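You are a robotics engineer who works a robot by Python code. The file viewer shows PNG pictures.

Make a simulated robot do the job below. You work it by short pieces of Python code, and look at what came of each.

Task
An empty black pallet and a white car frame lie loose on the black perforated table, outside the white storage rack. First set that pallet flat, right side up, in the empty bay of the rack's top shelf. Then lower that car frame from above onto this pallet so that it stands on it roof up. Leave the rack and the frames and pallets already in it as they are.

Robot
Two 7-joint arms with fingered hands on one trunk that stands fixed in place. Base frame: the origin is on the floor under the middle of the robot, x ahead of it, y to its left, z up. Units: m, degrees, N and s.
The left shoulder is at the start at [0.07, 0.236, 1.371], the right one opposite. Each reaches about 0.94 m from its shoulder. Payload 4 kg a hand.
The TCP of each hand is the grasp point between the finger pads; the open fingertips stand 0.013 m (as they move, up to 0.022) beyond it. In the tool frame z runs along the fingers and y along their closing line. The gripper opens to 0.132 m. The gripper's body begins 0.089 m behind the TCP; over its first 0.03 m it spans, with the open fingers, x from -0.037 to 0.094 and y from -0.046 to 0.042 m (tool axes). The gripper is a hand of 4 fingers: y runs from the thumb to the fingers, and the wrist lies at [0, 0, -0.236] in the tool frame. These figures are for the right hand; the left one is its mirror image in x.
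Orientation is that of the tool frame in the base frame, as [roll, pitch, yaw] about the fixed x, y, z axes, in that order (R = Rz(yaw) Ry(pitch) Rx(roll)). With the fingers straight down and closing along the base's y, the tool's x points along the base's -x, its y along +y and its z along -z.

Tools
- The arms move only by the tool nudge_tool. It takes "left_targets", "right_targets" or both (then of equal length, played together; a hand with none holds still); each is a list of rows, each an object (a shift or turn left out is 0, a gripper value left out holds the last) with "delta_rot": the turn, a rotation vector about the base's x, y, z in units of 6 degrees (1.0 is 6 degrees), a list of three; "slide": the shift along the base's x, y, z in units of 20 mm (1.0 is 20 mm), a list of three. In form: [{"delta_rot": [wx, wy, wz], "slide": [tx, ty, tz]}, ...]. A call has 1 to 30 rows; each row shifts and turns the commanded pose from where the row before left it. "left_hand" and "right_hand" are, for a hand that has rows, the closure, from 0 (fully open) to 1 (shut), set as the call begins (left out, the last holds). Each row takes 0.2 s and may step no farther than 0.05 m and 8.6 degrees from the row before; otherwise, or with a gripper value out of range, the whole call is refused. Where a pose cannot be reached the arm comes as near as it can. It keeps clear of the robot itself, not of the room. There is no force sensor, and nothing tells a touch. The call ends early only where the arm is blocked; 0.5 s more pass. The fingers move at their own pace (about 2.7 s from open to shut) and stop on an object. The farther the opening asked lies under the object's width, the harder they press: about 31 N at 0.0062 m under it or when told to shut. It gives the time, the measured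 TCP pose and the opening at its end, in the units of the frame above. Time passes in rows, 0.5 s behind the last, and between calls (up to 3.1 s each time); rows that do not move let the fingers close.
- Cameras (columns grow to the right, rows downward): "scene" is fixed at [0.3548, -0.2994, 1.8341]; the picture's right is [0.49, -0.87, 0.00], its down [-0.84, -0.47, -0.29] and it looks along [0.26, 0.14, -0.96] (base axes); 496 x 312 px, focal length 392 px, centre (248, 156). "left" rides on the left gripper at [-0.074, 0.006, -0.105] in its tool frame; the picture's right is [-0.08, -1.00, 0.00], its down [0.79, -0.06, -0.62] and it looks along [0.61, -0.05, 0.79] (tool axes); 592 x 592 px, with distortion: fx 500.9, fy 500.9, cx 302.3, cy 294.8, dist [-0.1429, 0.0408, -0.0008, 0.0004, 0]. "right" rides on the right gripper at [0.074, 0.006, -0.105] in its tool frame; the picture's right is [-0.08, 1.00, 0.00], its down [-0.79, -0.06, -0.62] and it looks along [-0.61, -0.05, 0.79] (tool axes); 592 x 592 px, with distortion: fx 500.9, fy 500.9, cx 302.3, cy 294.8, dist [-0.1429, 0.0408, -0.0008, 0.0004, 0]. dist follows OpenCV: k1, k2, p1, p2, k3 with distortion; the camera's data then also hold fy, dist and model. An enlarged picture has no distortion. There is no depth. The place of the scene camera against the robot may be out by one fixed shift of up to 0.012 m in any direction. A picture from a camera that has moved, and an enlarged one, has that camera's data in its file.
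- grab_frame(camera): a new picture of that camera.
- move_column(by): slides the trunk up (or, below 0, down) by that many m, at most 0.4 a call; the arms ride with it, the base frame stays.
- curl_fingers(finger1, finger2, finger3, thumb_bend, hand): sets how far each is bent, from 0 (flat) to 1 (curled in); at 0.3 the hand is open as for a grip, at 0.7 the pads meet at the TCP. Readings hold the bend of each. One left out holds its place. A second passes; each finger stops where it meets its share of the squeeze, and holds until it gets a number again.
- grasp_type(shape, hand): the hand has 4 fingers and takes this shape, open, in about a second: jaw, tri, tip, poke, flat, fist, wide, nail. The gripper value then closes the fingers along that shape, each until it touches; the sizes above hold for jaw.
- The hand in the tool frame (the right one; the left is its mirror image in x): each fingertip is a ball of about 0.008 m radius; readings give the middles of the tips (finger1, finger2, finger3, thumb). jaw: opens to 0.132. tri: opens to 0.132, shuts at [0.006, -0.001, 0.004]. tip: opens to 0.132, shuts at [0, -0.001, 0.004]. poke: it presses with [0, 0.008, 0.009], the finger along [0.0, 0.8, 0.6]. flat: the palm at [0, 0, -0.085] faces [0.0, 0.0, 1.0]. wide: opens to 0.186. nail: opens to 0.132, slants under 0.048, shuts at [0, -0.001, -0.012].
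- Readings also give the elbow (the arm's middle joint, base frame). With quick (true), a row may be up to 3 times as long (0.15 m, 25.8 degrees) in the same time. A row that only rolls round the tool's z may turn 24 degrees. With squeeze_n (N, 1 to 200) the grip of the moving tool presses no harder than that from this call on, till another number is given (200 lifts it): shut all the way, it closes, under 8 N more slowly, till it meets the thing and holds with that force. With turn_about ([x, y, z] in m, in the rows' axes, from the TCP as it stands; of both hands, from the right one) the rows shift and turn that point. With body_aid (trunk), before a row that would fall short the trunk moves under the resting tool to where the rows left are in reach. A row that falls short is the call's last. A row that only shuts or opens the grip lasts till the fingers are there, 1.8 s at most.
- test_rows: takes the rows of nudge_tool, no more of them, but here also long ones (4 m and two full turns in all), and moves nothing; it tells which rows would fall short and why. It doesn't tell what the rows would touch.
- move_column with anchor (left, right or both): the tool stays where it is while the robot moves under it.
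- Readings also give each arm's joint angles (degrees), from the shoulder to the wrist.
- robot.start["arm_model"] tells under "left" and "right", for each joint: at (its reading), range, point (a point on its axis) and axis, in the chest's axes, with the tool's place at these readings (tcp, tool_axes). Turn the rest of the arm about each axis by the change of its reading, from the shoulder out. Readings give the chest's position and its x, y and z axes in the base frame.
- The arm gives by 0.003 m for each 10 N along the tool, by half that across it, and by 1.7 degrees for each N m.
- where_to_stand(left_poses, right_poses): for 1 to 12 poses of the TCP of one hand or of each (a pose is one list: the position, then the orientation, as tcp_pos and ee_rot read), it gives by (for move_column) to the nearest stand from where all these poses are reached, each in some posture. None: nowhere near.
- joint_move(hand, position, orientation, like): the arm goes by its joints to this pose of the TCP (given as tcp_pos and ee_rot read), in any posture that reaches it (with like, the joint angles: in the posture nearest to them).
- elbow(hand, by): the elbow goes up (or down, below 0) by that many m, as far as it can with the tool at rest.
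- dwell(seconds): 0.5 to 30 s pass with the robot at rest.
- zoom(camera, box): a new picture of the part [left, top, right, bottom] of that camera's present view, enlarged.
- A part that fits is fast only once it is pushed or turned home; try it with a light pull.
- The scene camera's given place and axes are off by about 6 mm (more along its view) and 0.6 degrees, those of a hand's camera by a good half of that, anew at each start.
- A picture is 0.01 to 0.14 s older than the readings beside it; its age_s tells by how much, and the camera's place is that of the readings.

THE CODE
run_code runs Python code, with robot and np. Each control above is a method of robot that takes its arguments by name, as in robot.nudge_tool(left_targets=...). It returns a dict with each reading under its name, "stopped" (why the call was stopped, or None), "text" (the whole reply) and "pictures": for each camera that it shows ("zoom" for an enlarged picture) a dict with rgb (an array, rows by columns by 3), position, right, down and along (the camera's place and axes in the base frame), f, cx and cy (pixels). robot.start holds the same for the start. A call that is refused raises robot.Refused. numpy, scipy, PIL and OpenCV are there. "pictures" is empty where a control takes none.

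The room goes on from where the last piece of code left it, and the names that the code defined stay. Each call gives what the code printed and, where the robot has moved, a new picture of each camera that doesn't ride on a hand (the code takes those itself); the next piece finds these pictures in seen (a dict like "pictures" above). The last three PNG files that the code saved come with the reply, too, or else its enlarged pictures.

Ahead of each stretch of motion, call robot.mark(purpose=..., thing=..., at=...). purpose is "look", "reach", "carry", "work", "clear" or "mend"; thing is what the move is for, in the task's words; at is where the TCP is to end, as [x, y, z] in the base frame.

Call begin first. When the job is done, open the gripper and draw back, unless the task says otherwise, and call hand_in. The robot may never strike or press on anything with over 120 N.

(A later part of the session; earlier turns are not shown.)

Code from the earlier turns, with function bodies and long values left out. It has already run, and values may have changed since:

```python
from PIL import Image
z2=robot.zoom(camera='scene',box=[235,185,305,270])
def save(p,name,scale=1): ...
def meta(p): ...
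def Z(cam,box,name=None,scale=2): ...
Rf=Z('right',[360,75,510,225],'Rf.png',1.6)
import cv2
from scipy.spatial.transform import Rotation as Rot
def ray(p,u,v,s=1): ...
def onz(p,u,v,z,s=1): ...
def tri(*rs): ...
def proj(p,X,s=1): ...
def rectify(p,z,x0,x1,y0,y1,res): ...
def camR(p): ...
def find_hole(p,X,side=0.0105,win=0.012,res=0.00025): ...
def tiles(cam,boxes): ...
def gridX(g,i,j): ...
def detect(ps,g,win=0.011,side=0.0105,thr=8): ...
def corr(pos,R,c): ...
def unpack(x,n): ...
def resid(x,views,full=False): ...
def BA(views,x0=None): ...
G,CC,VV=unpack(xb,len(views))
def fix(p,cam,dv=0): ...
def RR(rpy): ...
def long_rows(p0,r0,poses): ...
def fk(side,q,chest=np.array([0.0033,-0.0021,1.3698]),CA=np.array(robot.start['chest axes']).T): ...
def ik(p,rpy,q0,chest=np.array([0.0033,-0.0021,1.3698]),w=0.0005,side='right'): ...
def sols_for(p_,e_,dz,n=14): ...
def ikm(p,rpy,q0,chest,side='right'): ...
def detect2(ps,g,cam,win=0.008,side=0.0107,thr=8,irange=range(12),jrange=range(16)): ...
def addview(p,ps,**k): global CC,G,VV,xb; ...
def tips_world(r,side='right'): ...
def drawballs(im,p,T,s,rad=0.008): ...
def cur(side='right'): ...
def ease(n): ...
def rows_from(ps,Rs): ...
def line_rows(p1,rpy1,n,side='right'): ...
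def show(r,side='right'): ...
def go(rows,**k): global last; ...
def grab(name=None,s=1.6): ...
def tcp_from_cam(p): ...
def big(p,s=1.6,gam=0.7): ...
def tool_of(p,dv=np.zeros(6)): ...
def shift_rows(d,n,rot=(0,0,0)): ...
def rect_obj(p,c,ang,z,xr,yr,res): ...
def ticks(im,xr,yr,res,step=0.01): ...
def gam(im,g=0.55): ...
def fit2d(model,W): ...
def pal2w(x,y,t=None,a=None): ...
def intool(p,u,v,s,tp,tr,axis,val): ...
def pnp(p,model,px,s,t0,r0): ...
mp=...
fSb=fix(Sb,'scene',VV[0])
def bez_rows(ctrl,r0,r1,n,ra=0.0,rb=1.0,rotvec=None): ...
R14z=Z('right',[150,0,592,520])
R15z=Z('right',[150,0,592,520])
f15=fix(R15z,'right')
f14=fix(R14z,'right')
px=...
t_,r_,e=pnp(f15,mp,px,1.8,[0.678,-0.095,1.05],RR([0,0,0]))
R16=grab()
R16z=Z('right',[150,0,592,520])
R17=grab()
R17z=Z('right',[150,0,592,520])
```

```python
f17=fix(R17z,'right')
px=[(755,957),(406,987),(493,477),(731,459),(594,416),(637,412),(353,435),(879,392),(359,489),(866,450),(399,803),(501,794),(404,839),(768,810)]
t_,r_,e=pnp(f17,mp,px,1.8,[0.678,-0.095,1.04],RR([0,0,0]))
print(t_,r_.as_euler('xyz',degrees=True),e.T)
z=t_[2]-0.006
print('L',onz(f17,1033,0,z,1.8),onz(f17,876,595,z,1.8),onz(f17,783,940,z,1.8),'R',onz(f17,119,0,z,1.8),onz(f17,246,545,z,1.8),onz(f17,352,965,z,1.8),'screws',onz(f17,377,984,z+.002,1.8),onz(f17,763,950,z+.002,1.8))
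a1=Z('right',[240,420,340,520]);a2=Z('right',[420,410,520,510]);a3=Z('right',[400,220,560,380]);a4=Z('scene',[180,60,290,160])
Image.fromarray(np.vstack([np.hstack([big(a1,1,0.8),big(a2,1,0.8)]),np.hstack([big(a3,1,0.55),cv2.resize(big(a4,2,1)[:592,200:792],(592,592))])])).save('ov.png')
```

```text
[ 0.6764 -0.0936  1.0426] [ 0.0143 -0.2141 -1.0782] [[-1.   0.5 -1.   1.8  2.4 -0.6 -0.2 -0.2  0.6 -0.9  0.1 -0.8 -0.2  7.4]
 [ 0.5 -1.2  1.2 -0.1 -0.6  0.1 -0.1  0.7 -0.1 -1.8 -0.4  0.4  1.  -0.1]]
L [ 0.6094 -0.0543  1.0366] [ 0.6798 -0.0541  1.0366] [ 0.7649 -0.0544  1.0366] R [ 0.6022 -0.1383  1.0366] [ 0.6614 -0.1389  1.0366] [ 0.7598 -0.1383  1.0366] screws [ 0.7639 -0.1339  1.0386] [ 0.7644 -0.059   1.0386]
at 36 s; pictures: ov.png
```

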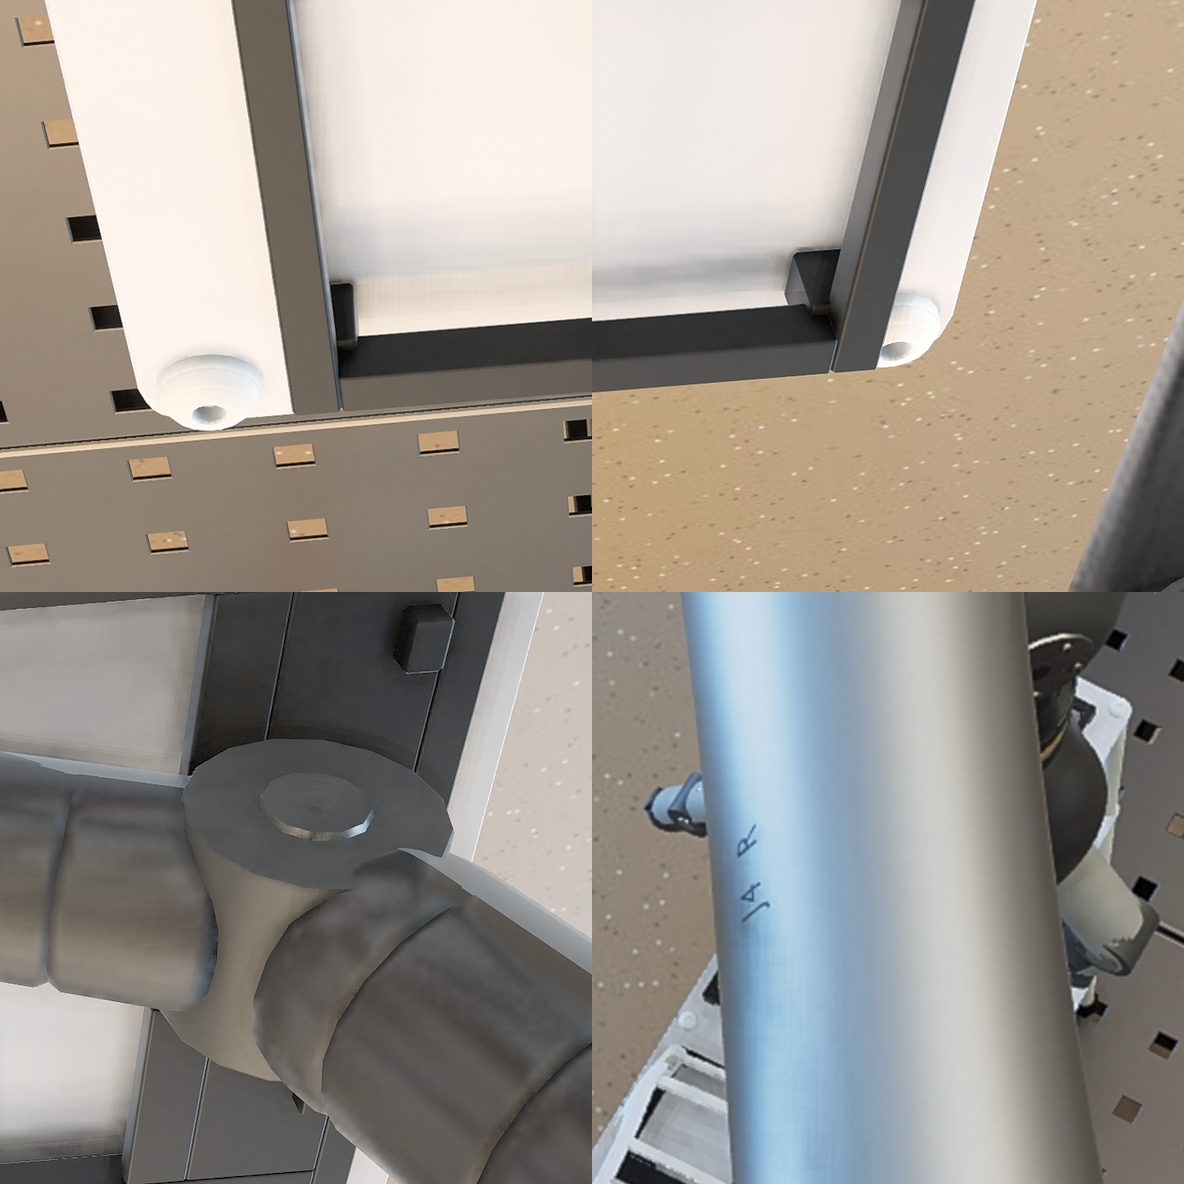

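```python
palS=(t_.copy(),r_)
Sf=z2['pictures']['zoom']
im=np.asarray(Sf['rgb']).astype(np.uint8)[40:300,130:340]
Image.fromarray(im).resize((210*4,260*4),Image.BICUBIC).save('ov.png')
Lq=Z('left',[380,0,592,260]);save(Lq,'Lq.png',1.8)
```

```text
at 36 s; pictures: ov.png, Lq.png
```

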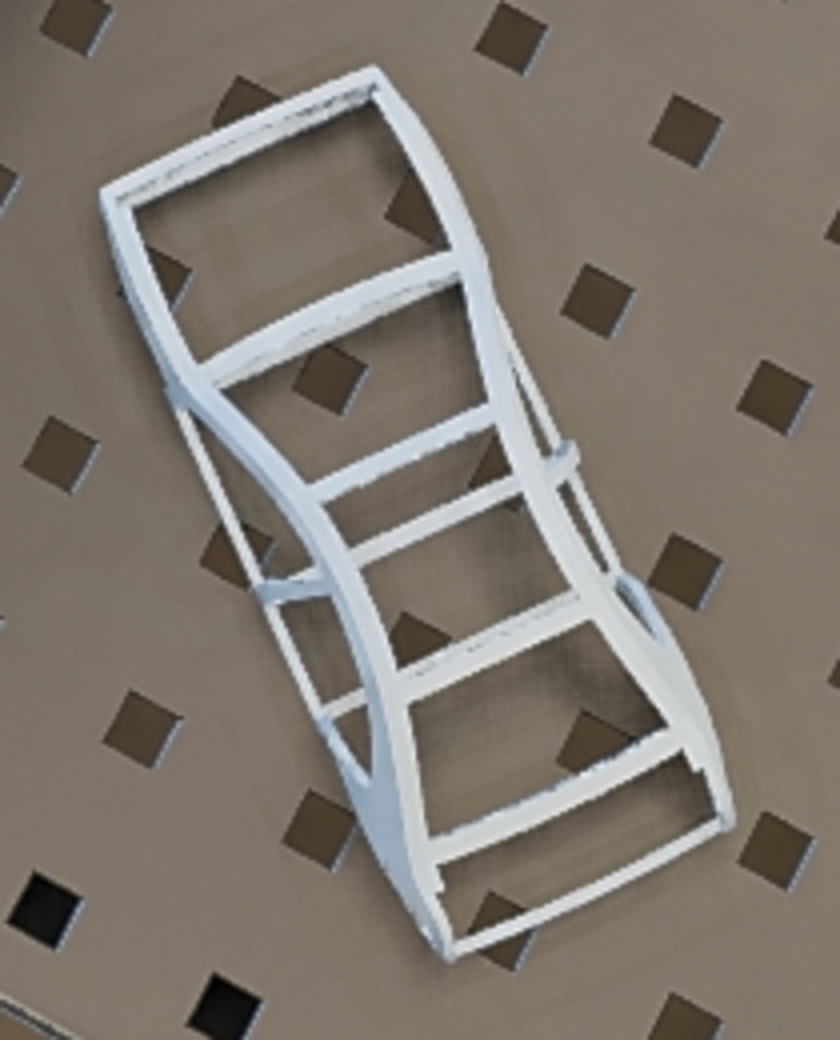

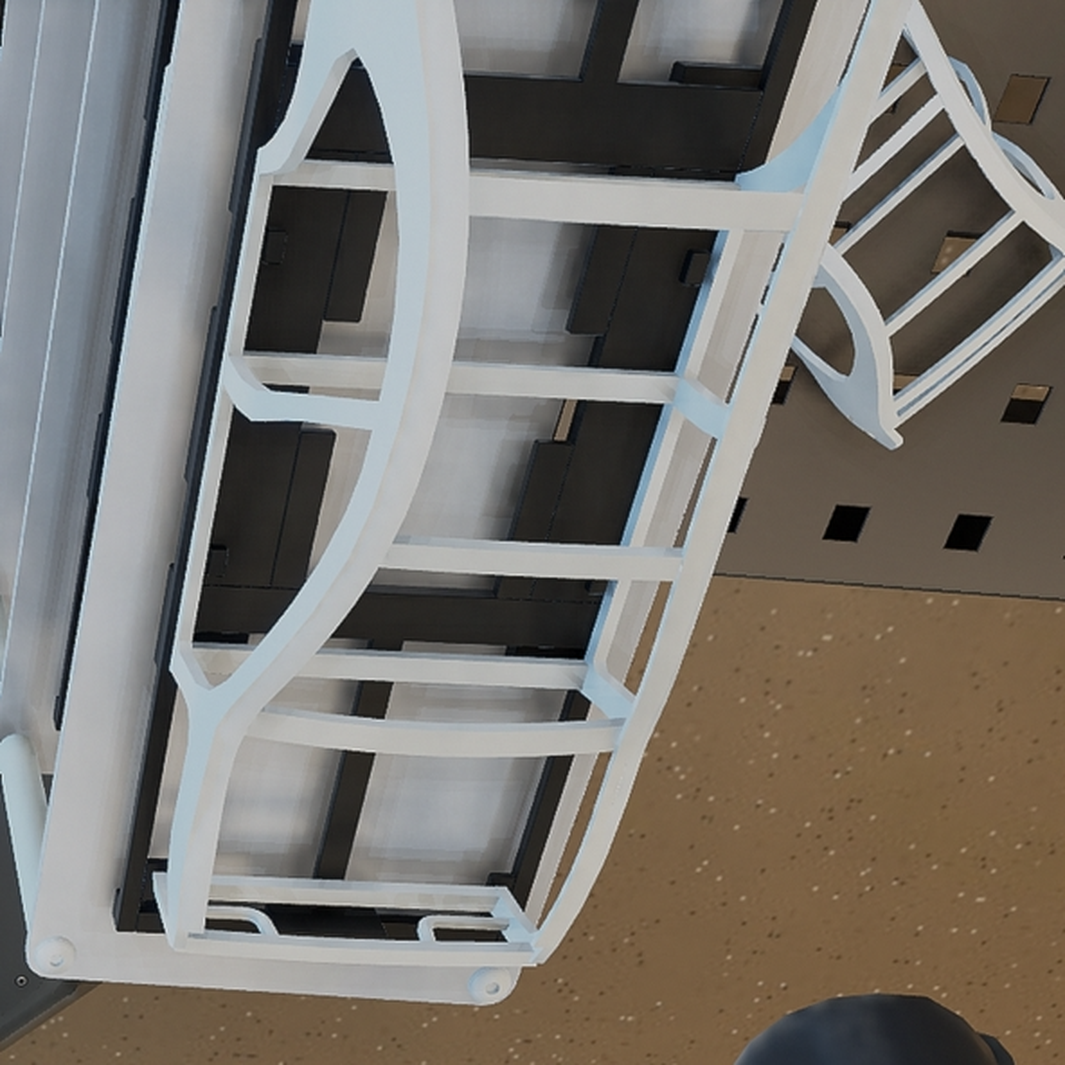

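```python
fRf=fix(Rf,'right',VV[1]);fSf=fix(Sf,'scene',VV[0])
def sf(u,v): return ray(fSf,130+(u+0.5)/4-0.5,40+(v+0.5)/4-0.5)
fp={'frN':((872,579),(101,191)),'frF':((662,802),(377,66)),'reN':((252,120),(450,958)),'reF':((62,385),(733,826)),
'rf1N':((598,483),(312,494)),'rf1F':((465,638),(493,414)),'rf2N':((438,369),(402,695)),'rf2F':((307,529),(587,606)),
'BbaseN':((552,310),(258,592)),'BbendN':((578,345),(268,597)),'BtopN':((553,417),(330,582)),'BbendF':((360,618),(575,455)),'sillRN':((465,240),(322,722)),'sillFN':((710,422),(178,405)),
'cowlN':((722,500),(205,375)),'cowlF':((531,708),(460,260)),'deckN':((337,230),(432,852)),'deckF':((165,457),(677,740)),'winRN':((422,250),(367,785)),'winFN':((718,461),(185,405))}
F={}
for k,(a_,b_) in fp.items():
    F[k],e=tri(ray(fRf,*a_,1.6),sf(*b_));print(k,F[k],e)
fr=(F['frN']+F['frF'])/2;re=(F['reN']+F['reF'])/2
fa=np.degrees(np.arctan2(*(re-fr)[[1,0]]));fc=(fr+re)/2;print(fa,fc,np.linalg.norm(re-fr))
Rfr=RR([0,0,fa])
for k in F: print(k,np.round(Rfr.inv().apply(F[k]-[fc[0],fc[1],0.75])*1000,1))
```

```text
frN [ 0.5135 -0.1999  0.7709] [0.0, 0.0]
frF [ 0.5585 -0.2336  0.7707] [0.0001, 0.0001]
reN [ 0.4237 -0.3206  0.7593] [0.0001, 0.0001]
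reF [ 0.4682 -0.3543  0.7616] [0.0005, 0.0005]
rf1N [ 0.4807 -0.2613  0.7941] [0.0002, 0.0002]
rf1F [ 0.5083 -0.2828  0.7957] [0.0, 0.0]
rf2N [ 0.4574 -0.2919  0.7952] [0.0003, 0.0003]
rf2F [ 0.4866 -0.3129  0.7924] [0.0003, 0.0003]
BbaseN [ 0.4659 -0.2595  0.7457] [0.0005, 0.0005]
BbendN [ 0.4629 -0.2622  0.774 ] [0.0, 0.0]
BtopN [ 0.4683 -0.271   0.7941] [0.0003, 0.0003]
BbendF [ 0.5113 -0.2988  0.7779] [0.0003, 0.0003]
sillRN [ 0.4492 -0.2803  0.7555] [0.0007, 0.0007]
sillFN [ 0.4875 -0.2298  0.7535] [0.0005, 0.0005]
cowlN [ 0.4919 -0.2335  0.779 ] [0.0001, 0.0001]
cowlF [ 0.5327 -0.2641  0.7772] [0.0003, 0.0003]
deckN [ 0.4368 -0.3088  0.7819] [0.0002, 0.0002]
deckF [ 0.4745 -0.3378  0.784 ] [0.0003, 0.0003]
winRN [ 0.4417 -0.2934  0.7806] [0.0001, 0.0001]
winFN [ 0.4865 -0.2329  0.7729] [0.0006, 0.0006]
-126.72144787041113 [ 0.491  -0.2771  0.7656] 0.15090693328788674
frN [-75.3 -28.1  20.9]
frF [-75.2  28.1  20.7]
reN [ 75.1 -27.9   9.3]
reF [75.5 27.9 11.6]
rf1N [ -6.5 -17.7  44.1]
rf1F [-5.7 17.3 45.7]
rf2N [ 32.  -18.1  45.2]
rf2F [31.3 17.9 42.4]
BbaseN [  0.9 -30.6  -4.3]
BbendN [  4.8 -31.4  24. ]
BtopN [  8.7 -21.8  44.1]
BbendF [ 5.3 29.3 27.9]
sillRN [ 27.6 -31.6   5.5]
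sillFN [-35.8 -31.1   3.5]
cowlN [-35.5 -25.3  29. ]
cowlF [-35.4  25.7  27.2]
deckN [ 57.8 -24.5  31.9]
deckF [58.5 23.1 34. ]
winRN [ 42.5 -29.8  30.6]
winFN [-32.7 -30.   22.9]
at 36 s; pictures: none, as the robot has not moved
```

```python
tp,tr=tool_of(R17)
boxes=[([0.393,-0.141,0.75],[0.772,-0.052,1.036]),([0.41,-0.132,1.03],[0.58,-0.064,1.09])]
def clear(ps,rows,r0,pts):
    r=r0;out=[]
    for k,row in enumerate(rows):
        r=Rot.from_rotvec(np.radians(np.array(row.get('delta_rot',[0,0,0]))*6))*r
        W=ps[k+1]+r.apply(pts)
        out.append([round(float(np.linalg.norm(np.maximum(0,np.maximum(np.array(a)-W,W-np.array(b))),axis=1).min()),3) for a,b in boxes])
    return out
hp=np.array([[x,y,z] for x in(-0.035,0,0.035) for y in(-0.06,-0.02,0.02,0.06,0.111) for z in(-0.004,-0.05)]+[[0.1,y,z] for y in(-0.03,0.03) for z in(-0.085,-0.13)])
up=[np.array([0,-0.0008,0.004]),np.array([0,-0.001,0.009]),np.array([0,-0.0005,0.014])]
p1=tp+sum(up)
rows,ps=bez_rows([p1,[0.668,-0.119,1.13],[0.665,-0.33,1.15],[0.56,-0.37,1.05],[0.502,-0.329,0.90]],tr,RR([180,0,233.3]),22,0.1,0.9)
# blend: keep speed at the start of the arc
print(clear(ps,rows,tr,hp))
def bez_full(ctrl,r0,r1,n,ra,rb): return bez_rows(ctrl,r0,r1,n,ra,rb)
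rows,ps=bez_rows([tp,tp+[0,-0.003,0.09],tp+[0,-0.003,0.10],[0.665,-0.36,1.16],[0.56,-0.37,1.05],[0.502,-0.329,0.90]],tr,RR([180,0,233.3]),24,0.2,0.9)
print(ps[:10]);print(clear(ps,rows,tr,hp))
print(robot.test_rows(right_targets=rows)['text'])
```

```text
max step 0.03103272162393086 4.571548868771255
[[0.029, 0.054], [0.036, 0.054], [0.046, 0.053], [0.059, 0.052], [0.069, 0.05], [0.077, 0.044], [0.081, 0.038], [0.083, 0.031], [0.078, 0.035], [0.072, 0.047], [0.07, 0.056], [0.073, 0.074], [0.08, 0.089], [0.09, 0.099], [0.096, 0.105], [0.099, 0.109], [0.1, 0.113], [0.1, 0.118], [0.098, 0.123], [0.096, 0.127], [0.094, 0.129], [0.094, 0.13]]
max step 0.031299670745038206 4.798129824094591
[[ 0.6685 -0.1163  1.0322]
 [ 0.6685 -0.1163  1.0345]
 [ 0.6685 -0.1166  1.0413]
 [ 0.6685 -0.1172  1.0521]
 [ 0.6685 -0.1189  1.0668]
 [ 0.6682 -0.1242  1.0842]
 [ 0.6671 -0.1373  1.101 ]
 [ 0.6646 -0.1582  1.1126]
 [ 0.6603 -0.1836  1.1185]
 [ 0.6539 -0.2113  1.1196]]
[[0.001, 0.031], [0.008, 0.037], [0.019, 0.048], [0.034, 0.054], [0.051, 0.053], [0.07, 0.054], [0.081, 0.056], [0.089, 0.052], [0.091, 0.045], [0.088, 0.036], [0.081, 0.046], [0.076, 0.058], [0.076, 0.067], [0.08, 0.084], [0.087, 0.095], [0.094, 0.104], [0.098, 0.108], [0.1, 0.11], [0.101, 0.114], [0.1, 0.119], [0.098, 0.124], [0.096, 0.127], [0.094, 0.129], [0.094, 0.13]]
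every row is in reach
right fingertips at the last pose, as now bent (base frame): [[0.408, -0.286, 0.914], [0.485, -0.315, 0.913], [0.436, -0.249, 0.914], [0.527, -0.346, 0.913]]
at 36 s; pictures: scene
```

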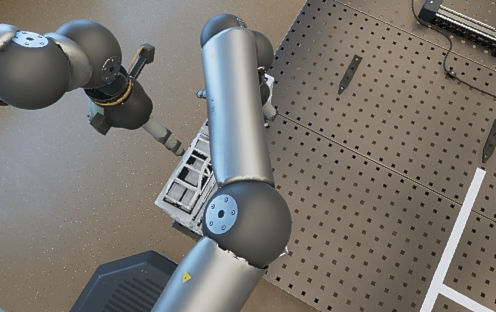

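```python
robot.mark(purpose='reach',thing='white car frame',at=[0.483,-0.2875,0.795])
go(rows)
last=robot.grasp_type(shape='jaw',hand='right');show(last)
R18=grab('R18.png');print(tool_of(R18)[0])
Sb2=Z('scene',[190,58,290,150],'Sb2.png',2.4)
```

```text
t 41.9 stopped None
  tcp_pos [0.5047, -0.3279, 0.9015]
  ee_rot [179.5, -0.1, -126.8]
  width 0.0293
  bend [0.01, 0.66, 0.01, 0.5]
  fingertips [[0.023, 0.1018, -0.0119], [0.0004, 0.0231, -0.0108], [-0.0239, 0.1023, -0.012], [0.0, -0.0236, -0.0124]]
  joint angles [102.8, 51.3, -124.6, 101.8, -64.5, 3.1, -4.5]
  chest [0.0043, -0.0022, 1.3014] left [0.4844, -0.0139, 1.2009]
t 42.8 stopped None
  tcp_pos [0.5045, -0.328, 0.9014]
  ee_rot [179.5, -0.1, -126.8]
  width 0.1297
  bend [0.29, 0.33, 0.27, 0.31]
  fingertips [[0.0229, 0.0764, 0.0036], [-0.0003, 0.068, 0.0058], [-0.0234, 0.0783, 0.004], [-0.0004, -0.0725, 0.0055]]
  joint angles [102.8, 51.3, -124.6, 101.9, -64.5, 3.1, -4.5]
  chest [0.0043, -0.0022, 1.3014] left [0.4843, -0.0139, 1.2009]
[ 0.504  -0.3281  0.8997]
at 43 s; pictures: scene, R18.png, Sb2.png
```

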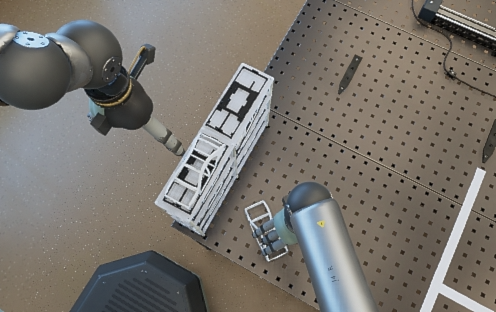

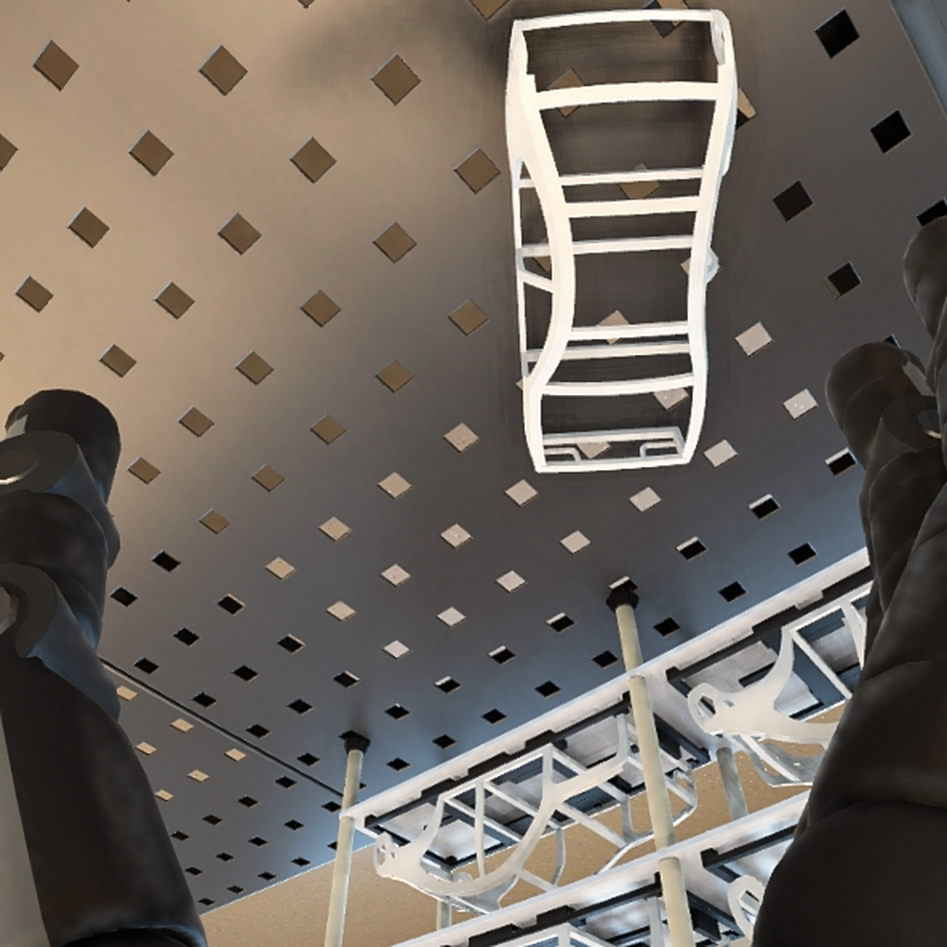

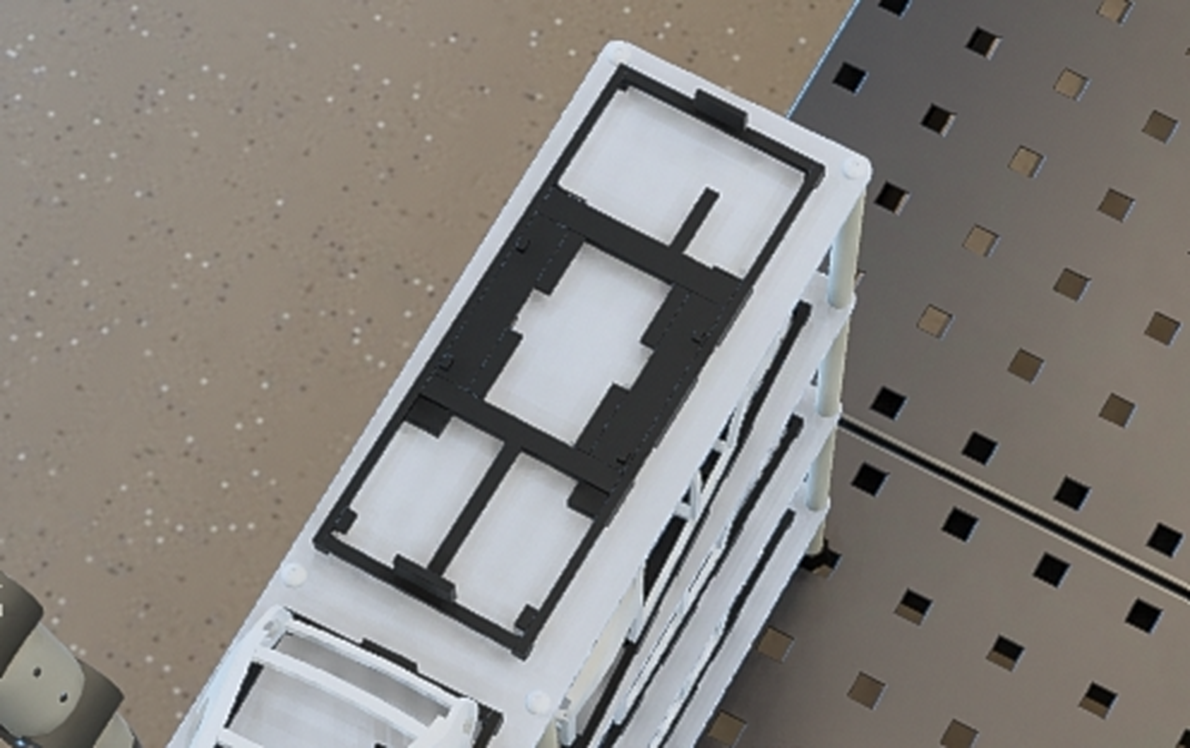

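```python
R18=grab()
R18t=tiles('right',[[x,y,x+280,y+280] for x in (10,300) for y in (10,220)])
addview(R18,R18t)
R18f=Z('right',[240,0,540,300]);Image.fromarray(big(R18f,2,1.6)).save('R18f.png')
R18r=Z('right',[210,400,460,592]);Image.fromarray(big(R18r,2,1.3)).save('R18r.png')
R18m=Z('right',[305,85,465,245]);Image.fromarray(big(R18m,2,2.0)).save('R18m.png')
```

```text
holes 67
grid [ 0.3953 -0.1388  0.7496  0.0009  0.0367  0.0373] sd [0.0008 0.0005 0.0024 0.0018 0.     0.    ]
scene [-0.001  -0.002   0.0063] [ 0.4795 -0.0381  0.3496]
right [ 0.0012 -0.0001 -0.0009] [-0.0024  0.1469 -0.3424]
220 med err mm 0.04 [-0.0032 -0.0065  0.0205] [ 0.0192 -0.0015  0.014 ]
238 med err mm 0.059 [0.1786 0.3627 0.0047] [-0.0432  0.0767 -0.036 ]
58 med err mm 0.097 [-0.2101 -0.0299  0.2519] [ 0.0776 -0.0032  0.019 ]
50 med err mm 0.105 [-0.1417 -0.1416  0.1072] [-0.004  -0.0656  0.021 ]
31 med err mm 0.173 [ 0.496  -0.7722 -0.381 ] [ 0.0537  0.0522 -0.0985]
46 med err mm 0.12 [-0.293   0.7275  0.1207] [-0.0619 -0.0624  0.0213]
67 med err mm 0.165 [ 0.0008 -0.148  -0.126 ] [-0.0224  0.0186  0.0352]
at 43 s; pictures: R18f.png, R18r.png, R18m.png
```

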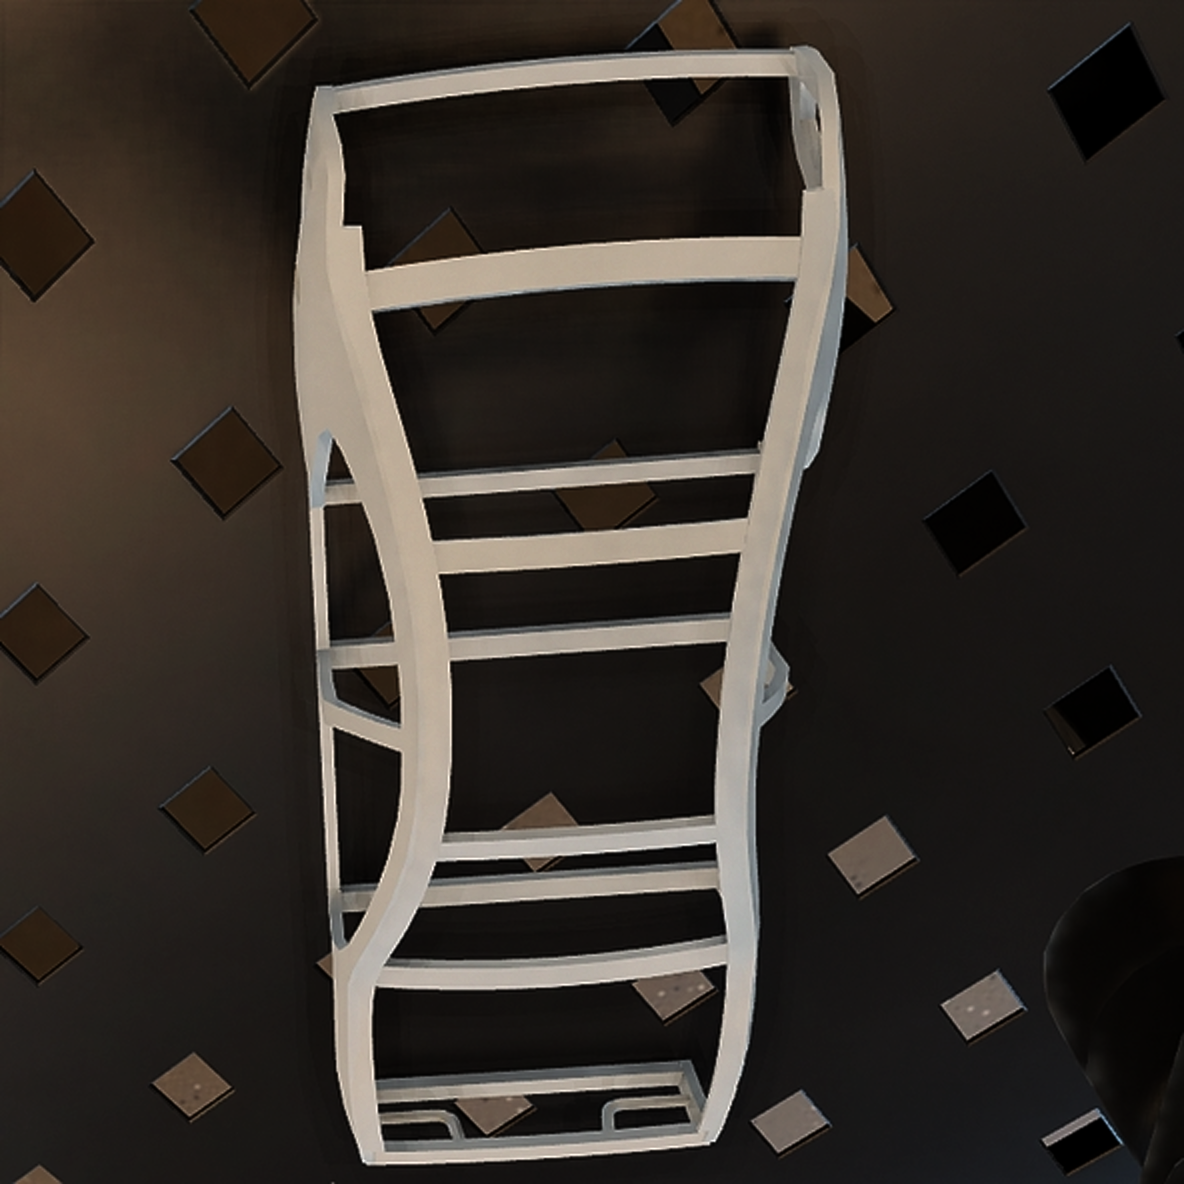

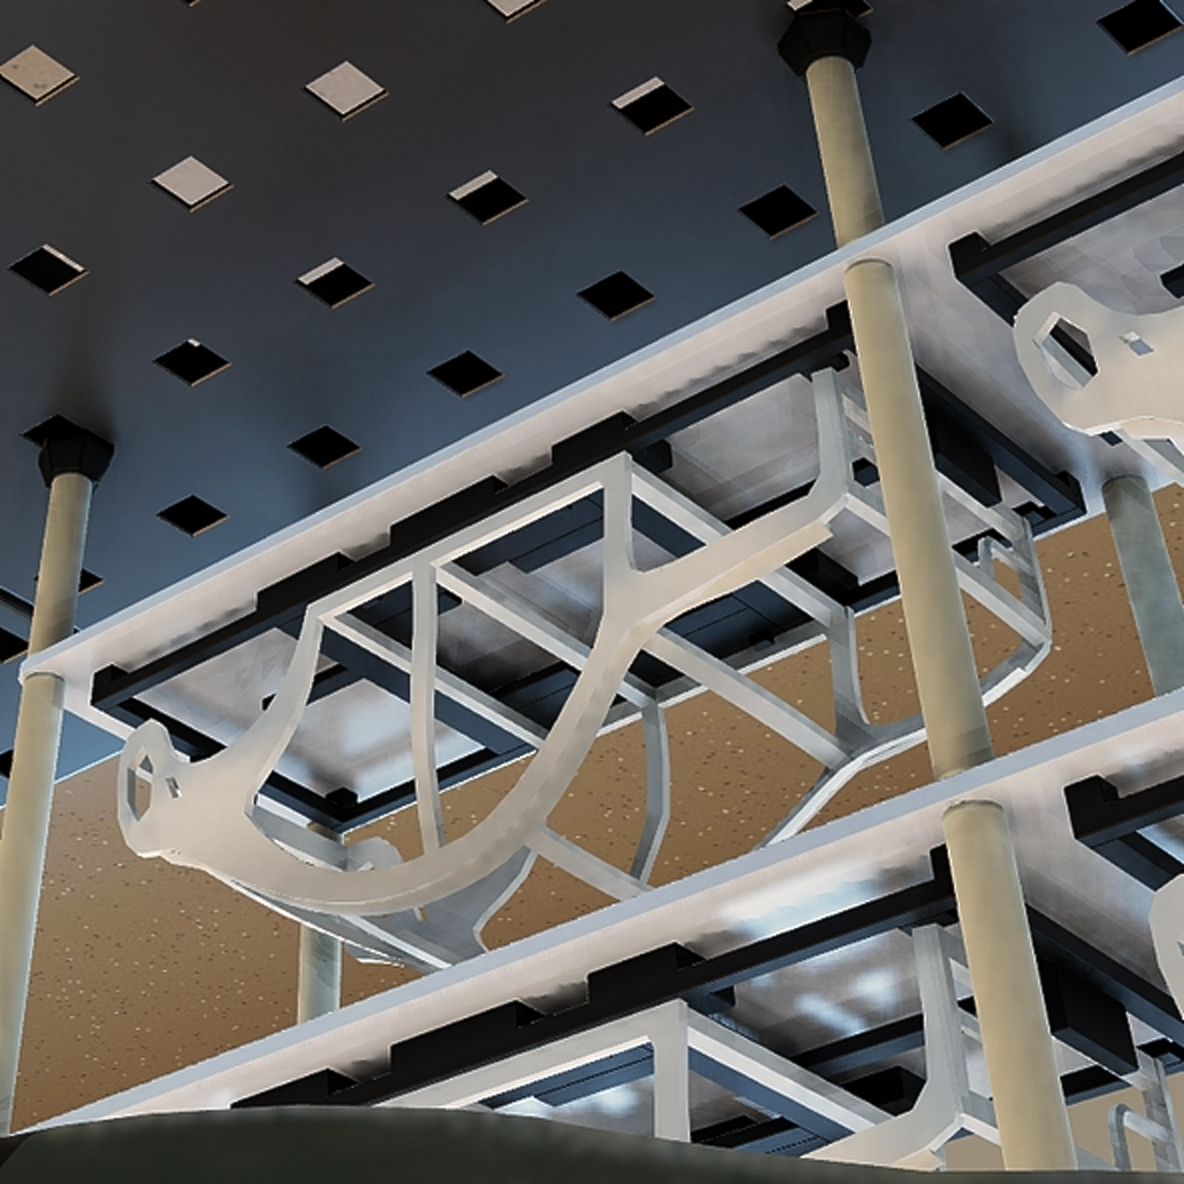

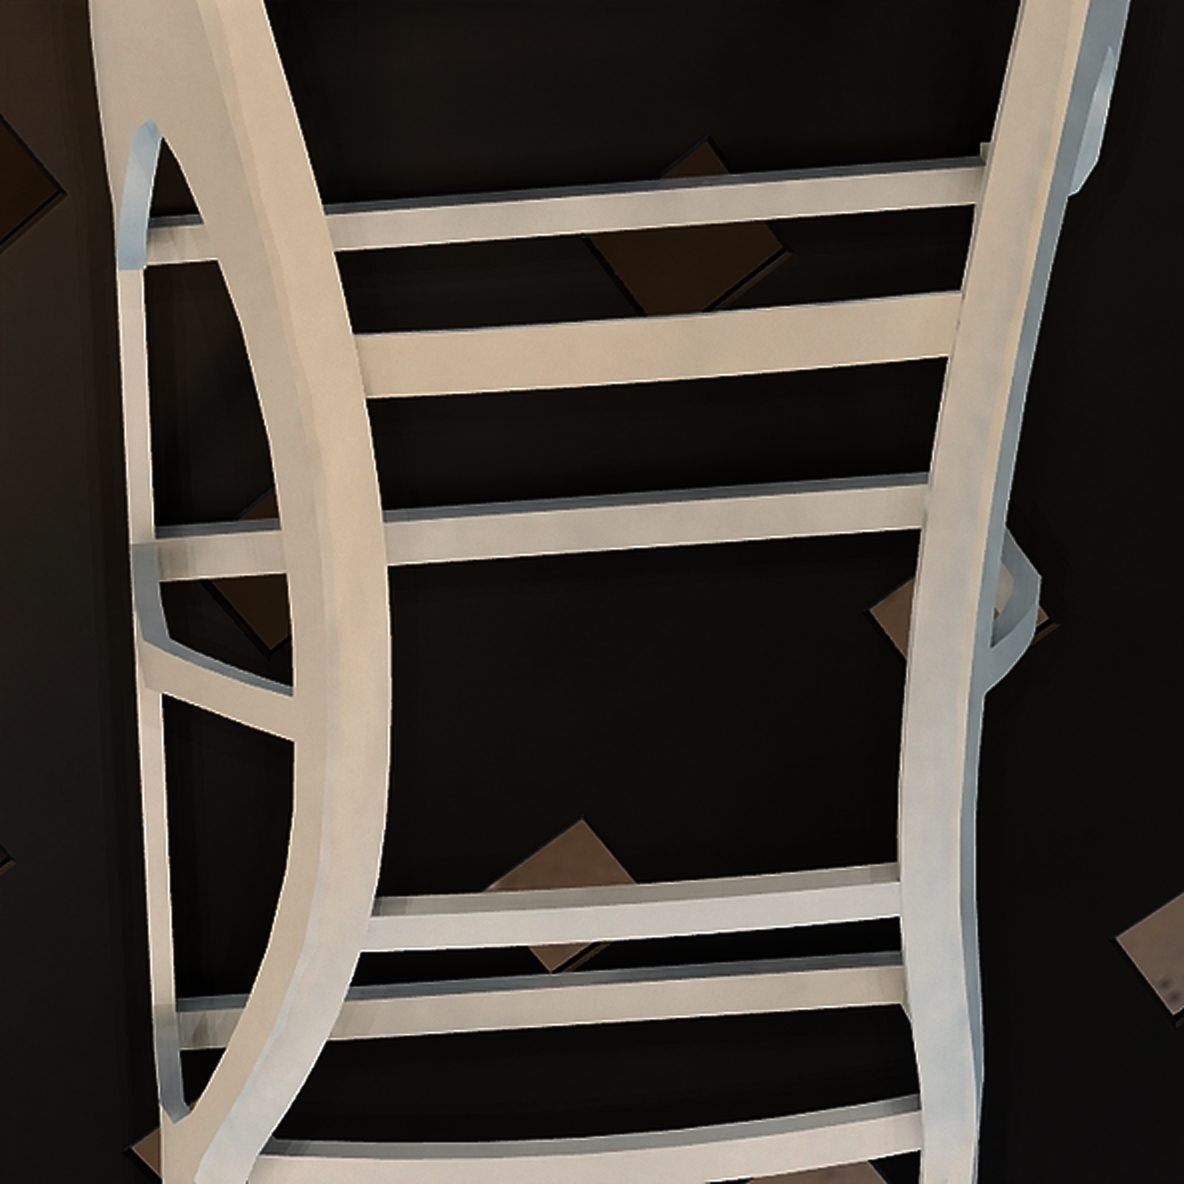

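```python
fRf=fix(Rf,'right',VV[1]);fSf=fix(Sf,'scene',VV[0]);f18f=fix(R18f,'right',VV[6]);f18m=fix(R18m,'right',VV[6])
# corner points seen in Rf (1.6x) and R18f (2x)
cp={'frN':((872,579),(713,1143)),'frF':((662,802),(364,1162)),
'rf1N':((606,485),(717,842)),'rf1F':((472,645),(440,861)),'rf2N':((447,375),(742,550)),'rf2F':((316,534),(440,574)),'rf2Nr':((430,362),(748,519)),'rf2Fr':((298,526),(432,542)),
'deckN':((347,238),(796,277)),'deckF':((175,461),(373,311)),'deckNr':((328,218),(801,237)),'deckFr':((153,453),(365,271)),'stepN':((307,204),(804,190)),'stepF':((132,437),(361,227)),
'cowlN':((729,499),(727,962)),'cowlF':((538,712),(375,987))}
for k,(a_,b_) in cp.items():
    F[k],e=tri(ray(fRf,*a_,1.6),ray(f18f,*b_,2));print(k,F[k],e)
pairs=[(k,k.replace('N','F')) for k in cp if 'N' in k]
mids=np.array([(F[a]+F[b])/2 for a,b in pairs]);
u,s_,vt=np.linalg.svd(mids[:,:2]-mids[:,:2].mean(0));dirx=vt[0]*np.sign(-vt[0][1])
fa=np.degrees(np.arctan2(dirx[1],dirx[0]));print('axis',fa,'by pairs',np.mean([np.degrees(np.arctan2(*(F[b]-F[a])[[1,0]]))-90 for a,b in pairs]))
m0=mids[:,:2].mean(0);front=((F['frN']+F['frF'])/2)[:2];fc=m0+dirx*((front-m0)@dirx+0.0755)
fO=np.r_[fc,G[2]];Rfr=RR([0,0,fa]);print(fO)
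def tof(X): return Rfr.inv().apply(X-fO)*1000
def frf(x): return fO+Rfr.apply(np.array(x,float)/1000)
for k in cp: print(k,np.round(tof(F[k]),1))
def symcurve(p,Fp,Np,s):
    Np=np.array(Np,float);out=[]
    for uv in Fp:
        zs=np.linspace(0.755,0.805,201);X=np.array([tof(onz(p,*uv,z,s)) for z in zs]);M=X*[1,-1,1]
        q=proj(p,frf(M),s);d=q[:,0]-np.interp(q[:,1],Np[:,1],Np[:,0]);k=np.argmin(np.abs(d));out.append(X[k])
    return np.round(out,1)
print('lower outer');print(symcurve(f18m,[(218,258),(250,360),(270,445),(282,530),(289,600),(294,690),(295,745),(294,820),(283,900),(265,965),(243,1018),(222,1062)],[(1066,200),(1040,310),(1020,420),(1005,520),(985,700),(978,800),(978,900),(983,1000),(984,1060)],2))
print('inner top');print(symcurve(f18m,[(300,110),(330,230),(356,335),(376,450),(388,570),(391,700),(388,800),(375,900),(355,965),(325,1040)],[(1020,0),(995,130),(963,290),(938,420),(922,530),(907,660),(900,780),(899,860),(901,940),(912,1020),(920,1090)],2))
```

```text
frN [ 0.5121 -0.1986  0.7716] [0.0001, 0.0001]
frF [ 0.5573 -0.2319  0.7709] [0.0, 0.0]
rf1N [ 0.48   -0.2587  0.795 ] [0.0002, 0.0002]
rf1F [ 0.5085 -0.28    0.7959] [0.0001, 0.0001]
rf2N [ 0.4578 -0.289   0.7949] [0.0, 0.0]
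rf2F [ 0.4861 -0.3096  0.7937] [0.0002, 0.0002]
rf2Nr [ 0.4553 -0.2921  0.7953] [0.0002, 0.0002]
rf2Fr [ 0.4847 -0.3128  0.7927] [0.0001, 0.0001]
deckN [ 0.4372 -0.3057  0.7816] [0.0003, 0.0003]
deckF [ 0.4756 -0.334   0.7807] [0.0002, 0.0002]
deckNr [ 0.4344 -0.3085  0.7794] [0.0001, 0.0001]
deckFr [ 0.4736 -0.3381  0.7813] [0.0001, 0.0001]
stepN [ 0.4317 -0.3123  0.7793] [0.0, 0.0]
stepF [ 0.4713 -0.3415  0.7789] [0.0, 0.0]
cowlN [ 0.4915 -0.2304  0.7775] [0.0, 0.0]
cowlF [ 0.5328 -0.2607  0.7771] [0.0003, 0.0003]
axis -126.75233929196295 by pairs -126.3311487774425
[ 0.4896 -0.2758  0.7496]
frN [-75.3 -28.1  22. ]
frF [-75.7  28.1  21.3]
rf1N [ -8.  -17.9  45.4]
rf1F [-7.9 17.8 46.2]
rf2N [ 29.6 -17.5  45.3]
rf2F [29.2 17.4 44.1]
rf2Nr [ 33.6 -17.7  45.7]
rf2Fr [32.6 18.2 43.1]
deckN [ 55.3 -24.1  32. ]
deckF [55.  23.6 31.1]
deckNr [ 59.2 -24.6  29.8]
deckFr [59.5 24.5 31.7]
stepN [ 63.9 -24.5  29.7]
stepF [63.7 24.7 29.3]
cowlN [-37.5 -25.6  27.9]
cowlF [-38.   25.6  27.5]
lower outer
[[ 35.6  25.9  36.6]
 [ 30.2  24.2  39.6]
 [ 25.6  23.3  41.9]
 [ 20.5  22.7  42.9]
 [ 16.2  22.4  43.6]
 [ 10.3  22.2  44.1]
 [  6.5  22.2  44.1]
 [  1.3  22.4  44.4]
 [ -5.2  23.1  43.1]
 [-11.3  24.3  40.9]
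 [-17.   25.8  37.9]
 [-22.5  27.2  34.4]]
inner top
[[ 44.8  20.9  39.1]
 [ 38.5  19.4  41.9]
 [ 33.   18.1  44.4]
 [ 26.4  17.1  45.9]
 [ 19.1  16.4  46.9]
 [ 10.4  16.3  46.9]
 [  3.6  16.5  47.1]
 [ -4.1  17.2  46.1]
 [-10.2  18.4  43.6]
 [-17.6  20.3  40.6]]
at 43 s; pictures: none, as the robot has not moved
```

```python
last=robot.grasp_type(shape='tip',hand='right')
tp,tr=tool_of(R18,VV[6])
tg=frf([0.3,0,0]);tg[2]=0.826
tyf=Rfr.apply([0,-1,0]);tg=tg+0.001*tyf
print(tg)
rows,ps=bez_rows([tp,tp+[-0.004,0.02,-0.025],tg+[0,0,0.035],tg],tr,RR([180,0,fa+360]),9)
go(rows,right_hand=0.5,squeeze_n=200)
R19=grab();print(tool_of(R19)[0])
R19z=Z('right',[60,0,580,520]);Image.fromarray(big(R19z,2,1.2)).save('R19z.png')
```

```text
[ 0.4886 -0.2754  0.826 ]
max step 0.01611328446994886 0.08700508626406879
t 46.0 stopped None
  tcp_pos [0.4887, -0.2749, 0.8277]
  ee_rot [-179.8, 0.1, -126.8]
  width 0.0654
  bend [0.01, 0.51, 0.03, 0.49]
  fingertips [[0.0223, 0.1016, -0.0126], [0.0002, 0.0405, 0.0053], [-0.0236, 0.0997, -0.0091], [-0.0006, -0.0429, 0.0048]]
  joint angles [91.0, 45.0, -121.9, 101.0, -59.0, -5.3, 1.1]
  chest [0.0043, -0.0021, 1.3016] left [0.4843, -0.014, 1.201]
[ 0.4884 -0.2746  0.8274]
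at 46 s; pictures: scene, R19z.png
```

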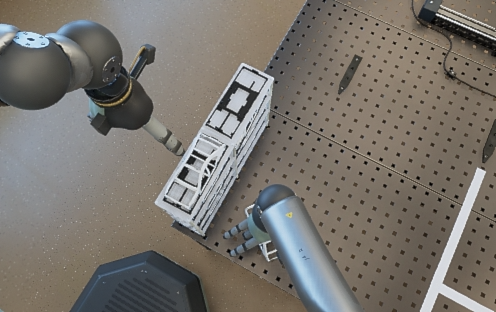

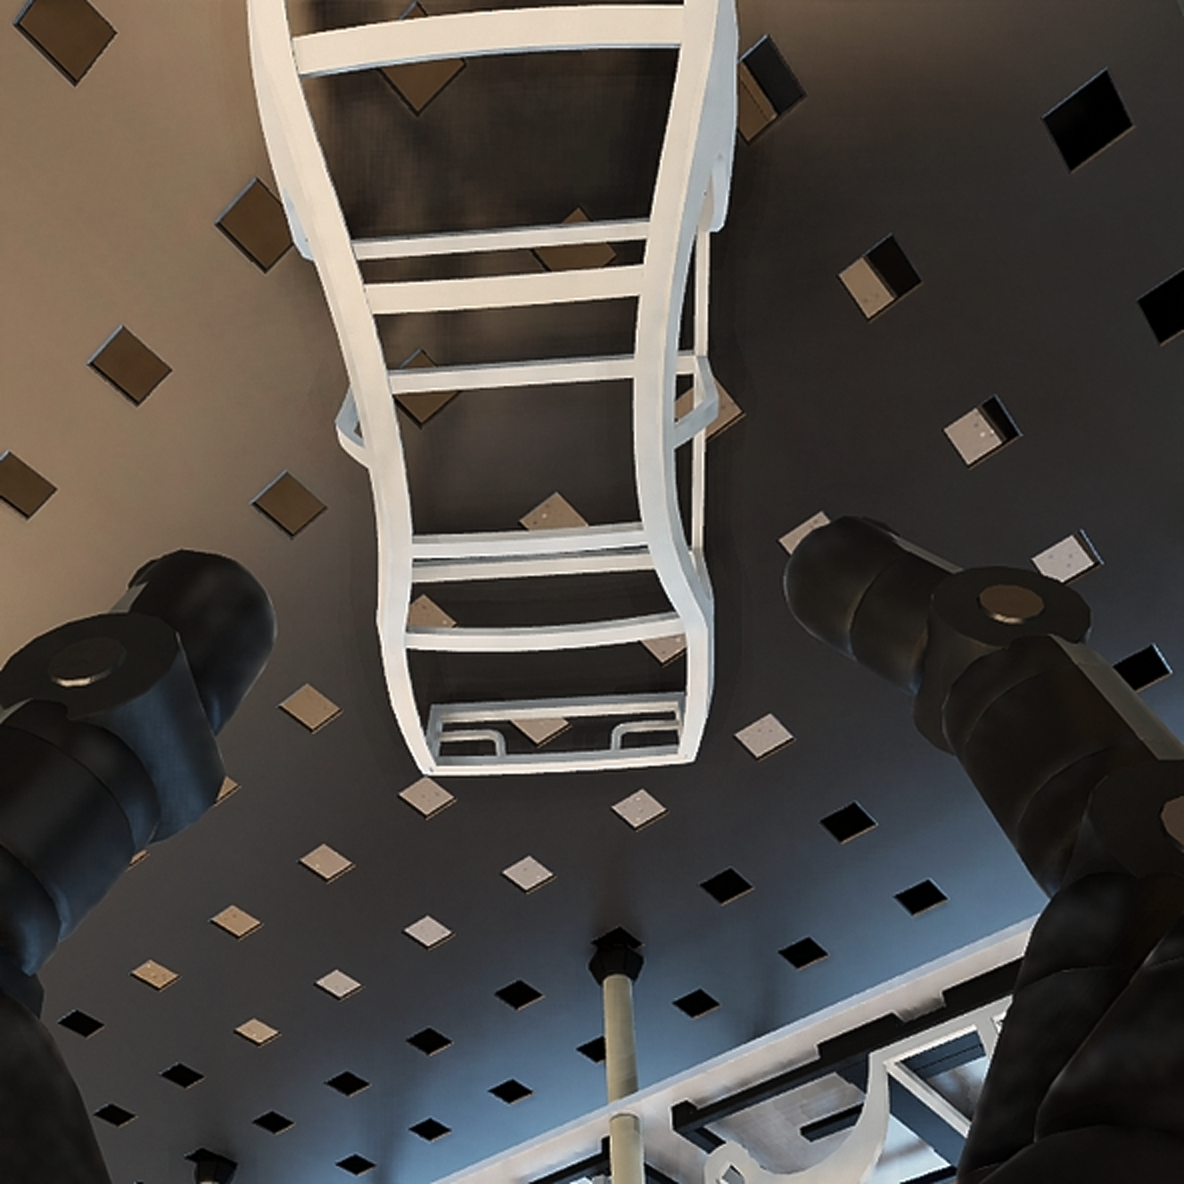

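```python
R19t=tiles('right',[[x,y,x+330,y+330] for x in (0,260) for y in (0,200)])
addview(R19,R19t)
R19a=Z('right',[190,90,420,320]);Image.fromarray(big(R19a,2,1.8)).save('R19a.png')
R19b=Z('right',[215,210,415,410]);Image.fromarray(big(R19b,2,1.8)).save('R19b.png')
```

```text
holes 53
grid [ 0.3956 -0.1386  0.7498  0.0004  0.0367  0.0373] sd [0.0006 0.0004 0.0024 0.0017 0.     0.    ]
scene [-0.0011 -0.0022  0.0062] [ 0.4877 -0.0285  0.3782]
right [ 0.0014  0.     -0.0009] [ 0.0156  0.131  -0.3185]
220 med err mm 0.038 [-0.0035 -0.0072  0.0201] [ 0.0195 -0.0011  0.0151]
238 med err mm 0.061 [0.2295 0.4263 0.0104] [-0.0663  0.0754 -0.0337]
58 med err mm 0.098 [-0.2198  0.0085  0.1873] [ 0.0602 -0.0058  0.021 ]
50 med err mm 0.105 [-0.151  -0.1028  0.0501] [-0.0223 -0.068   0.0223]
31 med err mm 0.176 [ 0.4849 -0.7255 -0.4355] [ 0.0372  0.0502 -0.0971]
46 med err mm 0.12 [-0.3025  0.767   0.0632] [-0.08   -0.0649  0.0227]
67 med err mm 0.16 [-0.1558  0.0252 -0.0631] [-0.0439  0.0013  0.0328]
53 med err mm 0.217 [ 0.1503 -0.3982  0.1636] [ 0.1166  0.0263 -0.0034]
at 46 s; pictures: R19a.png, R19b.png
```

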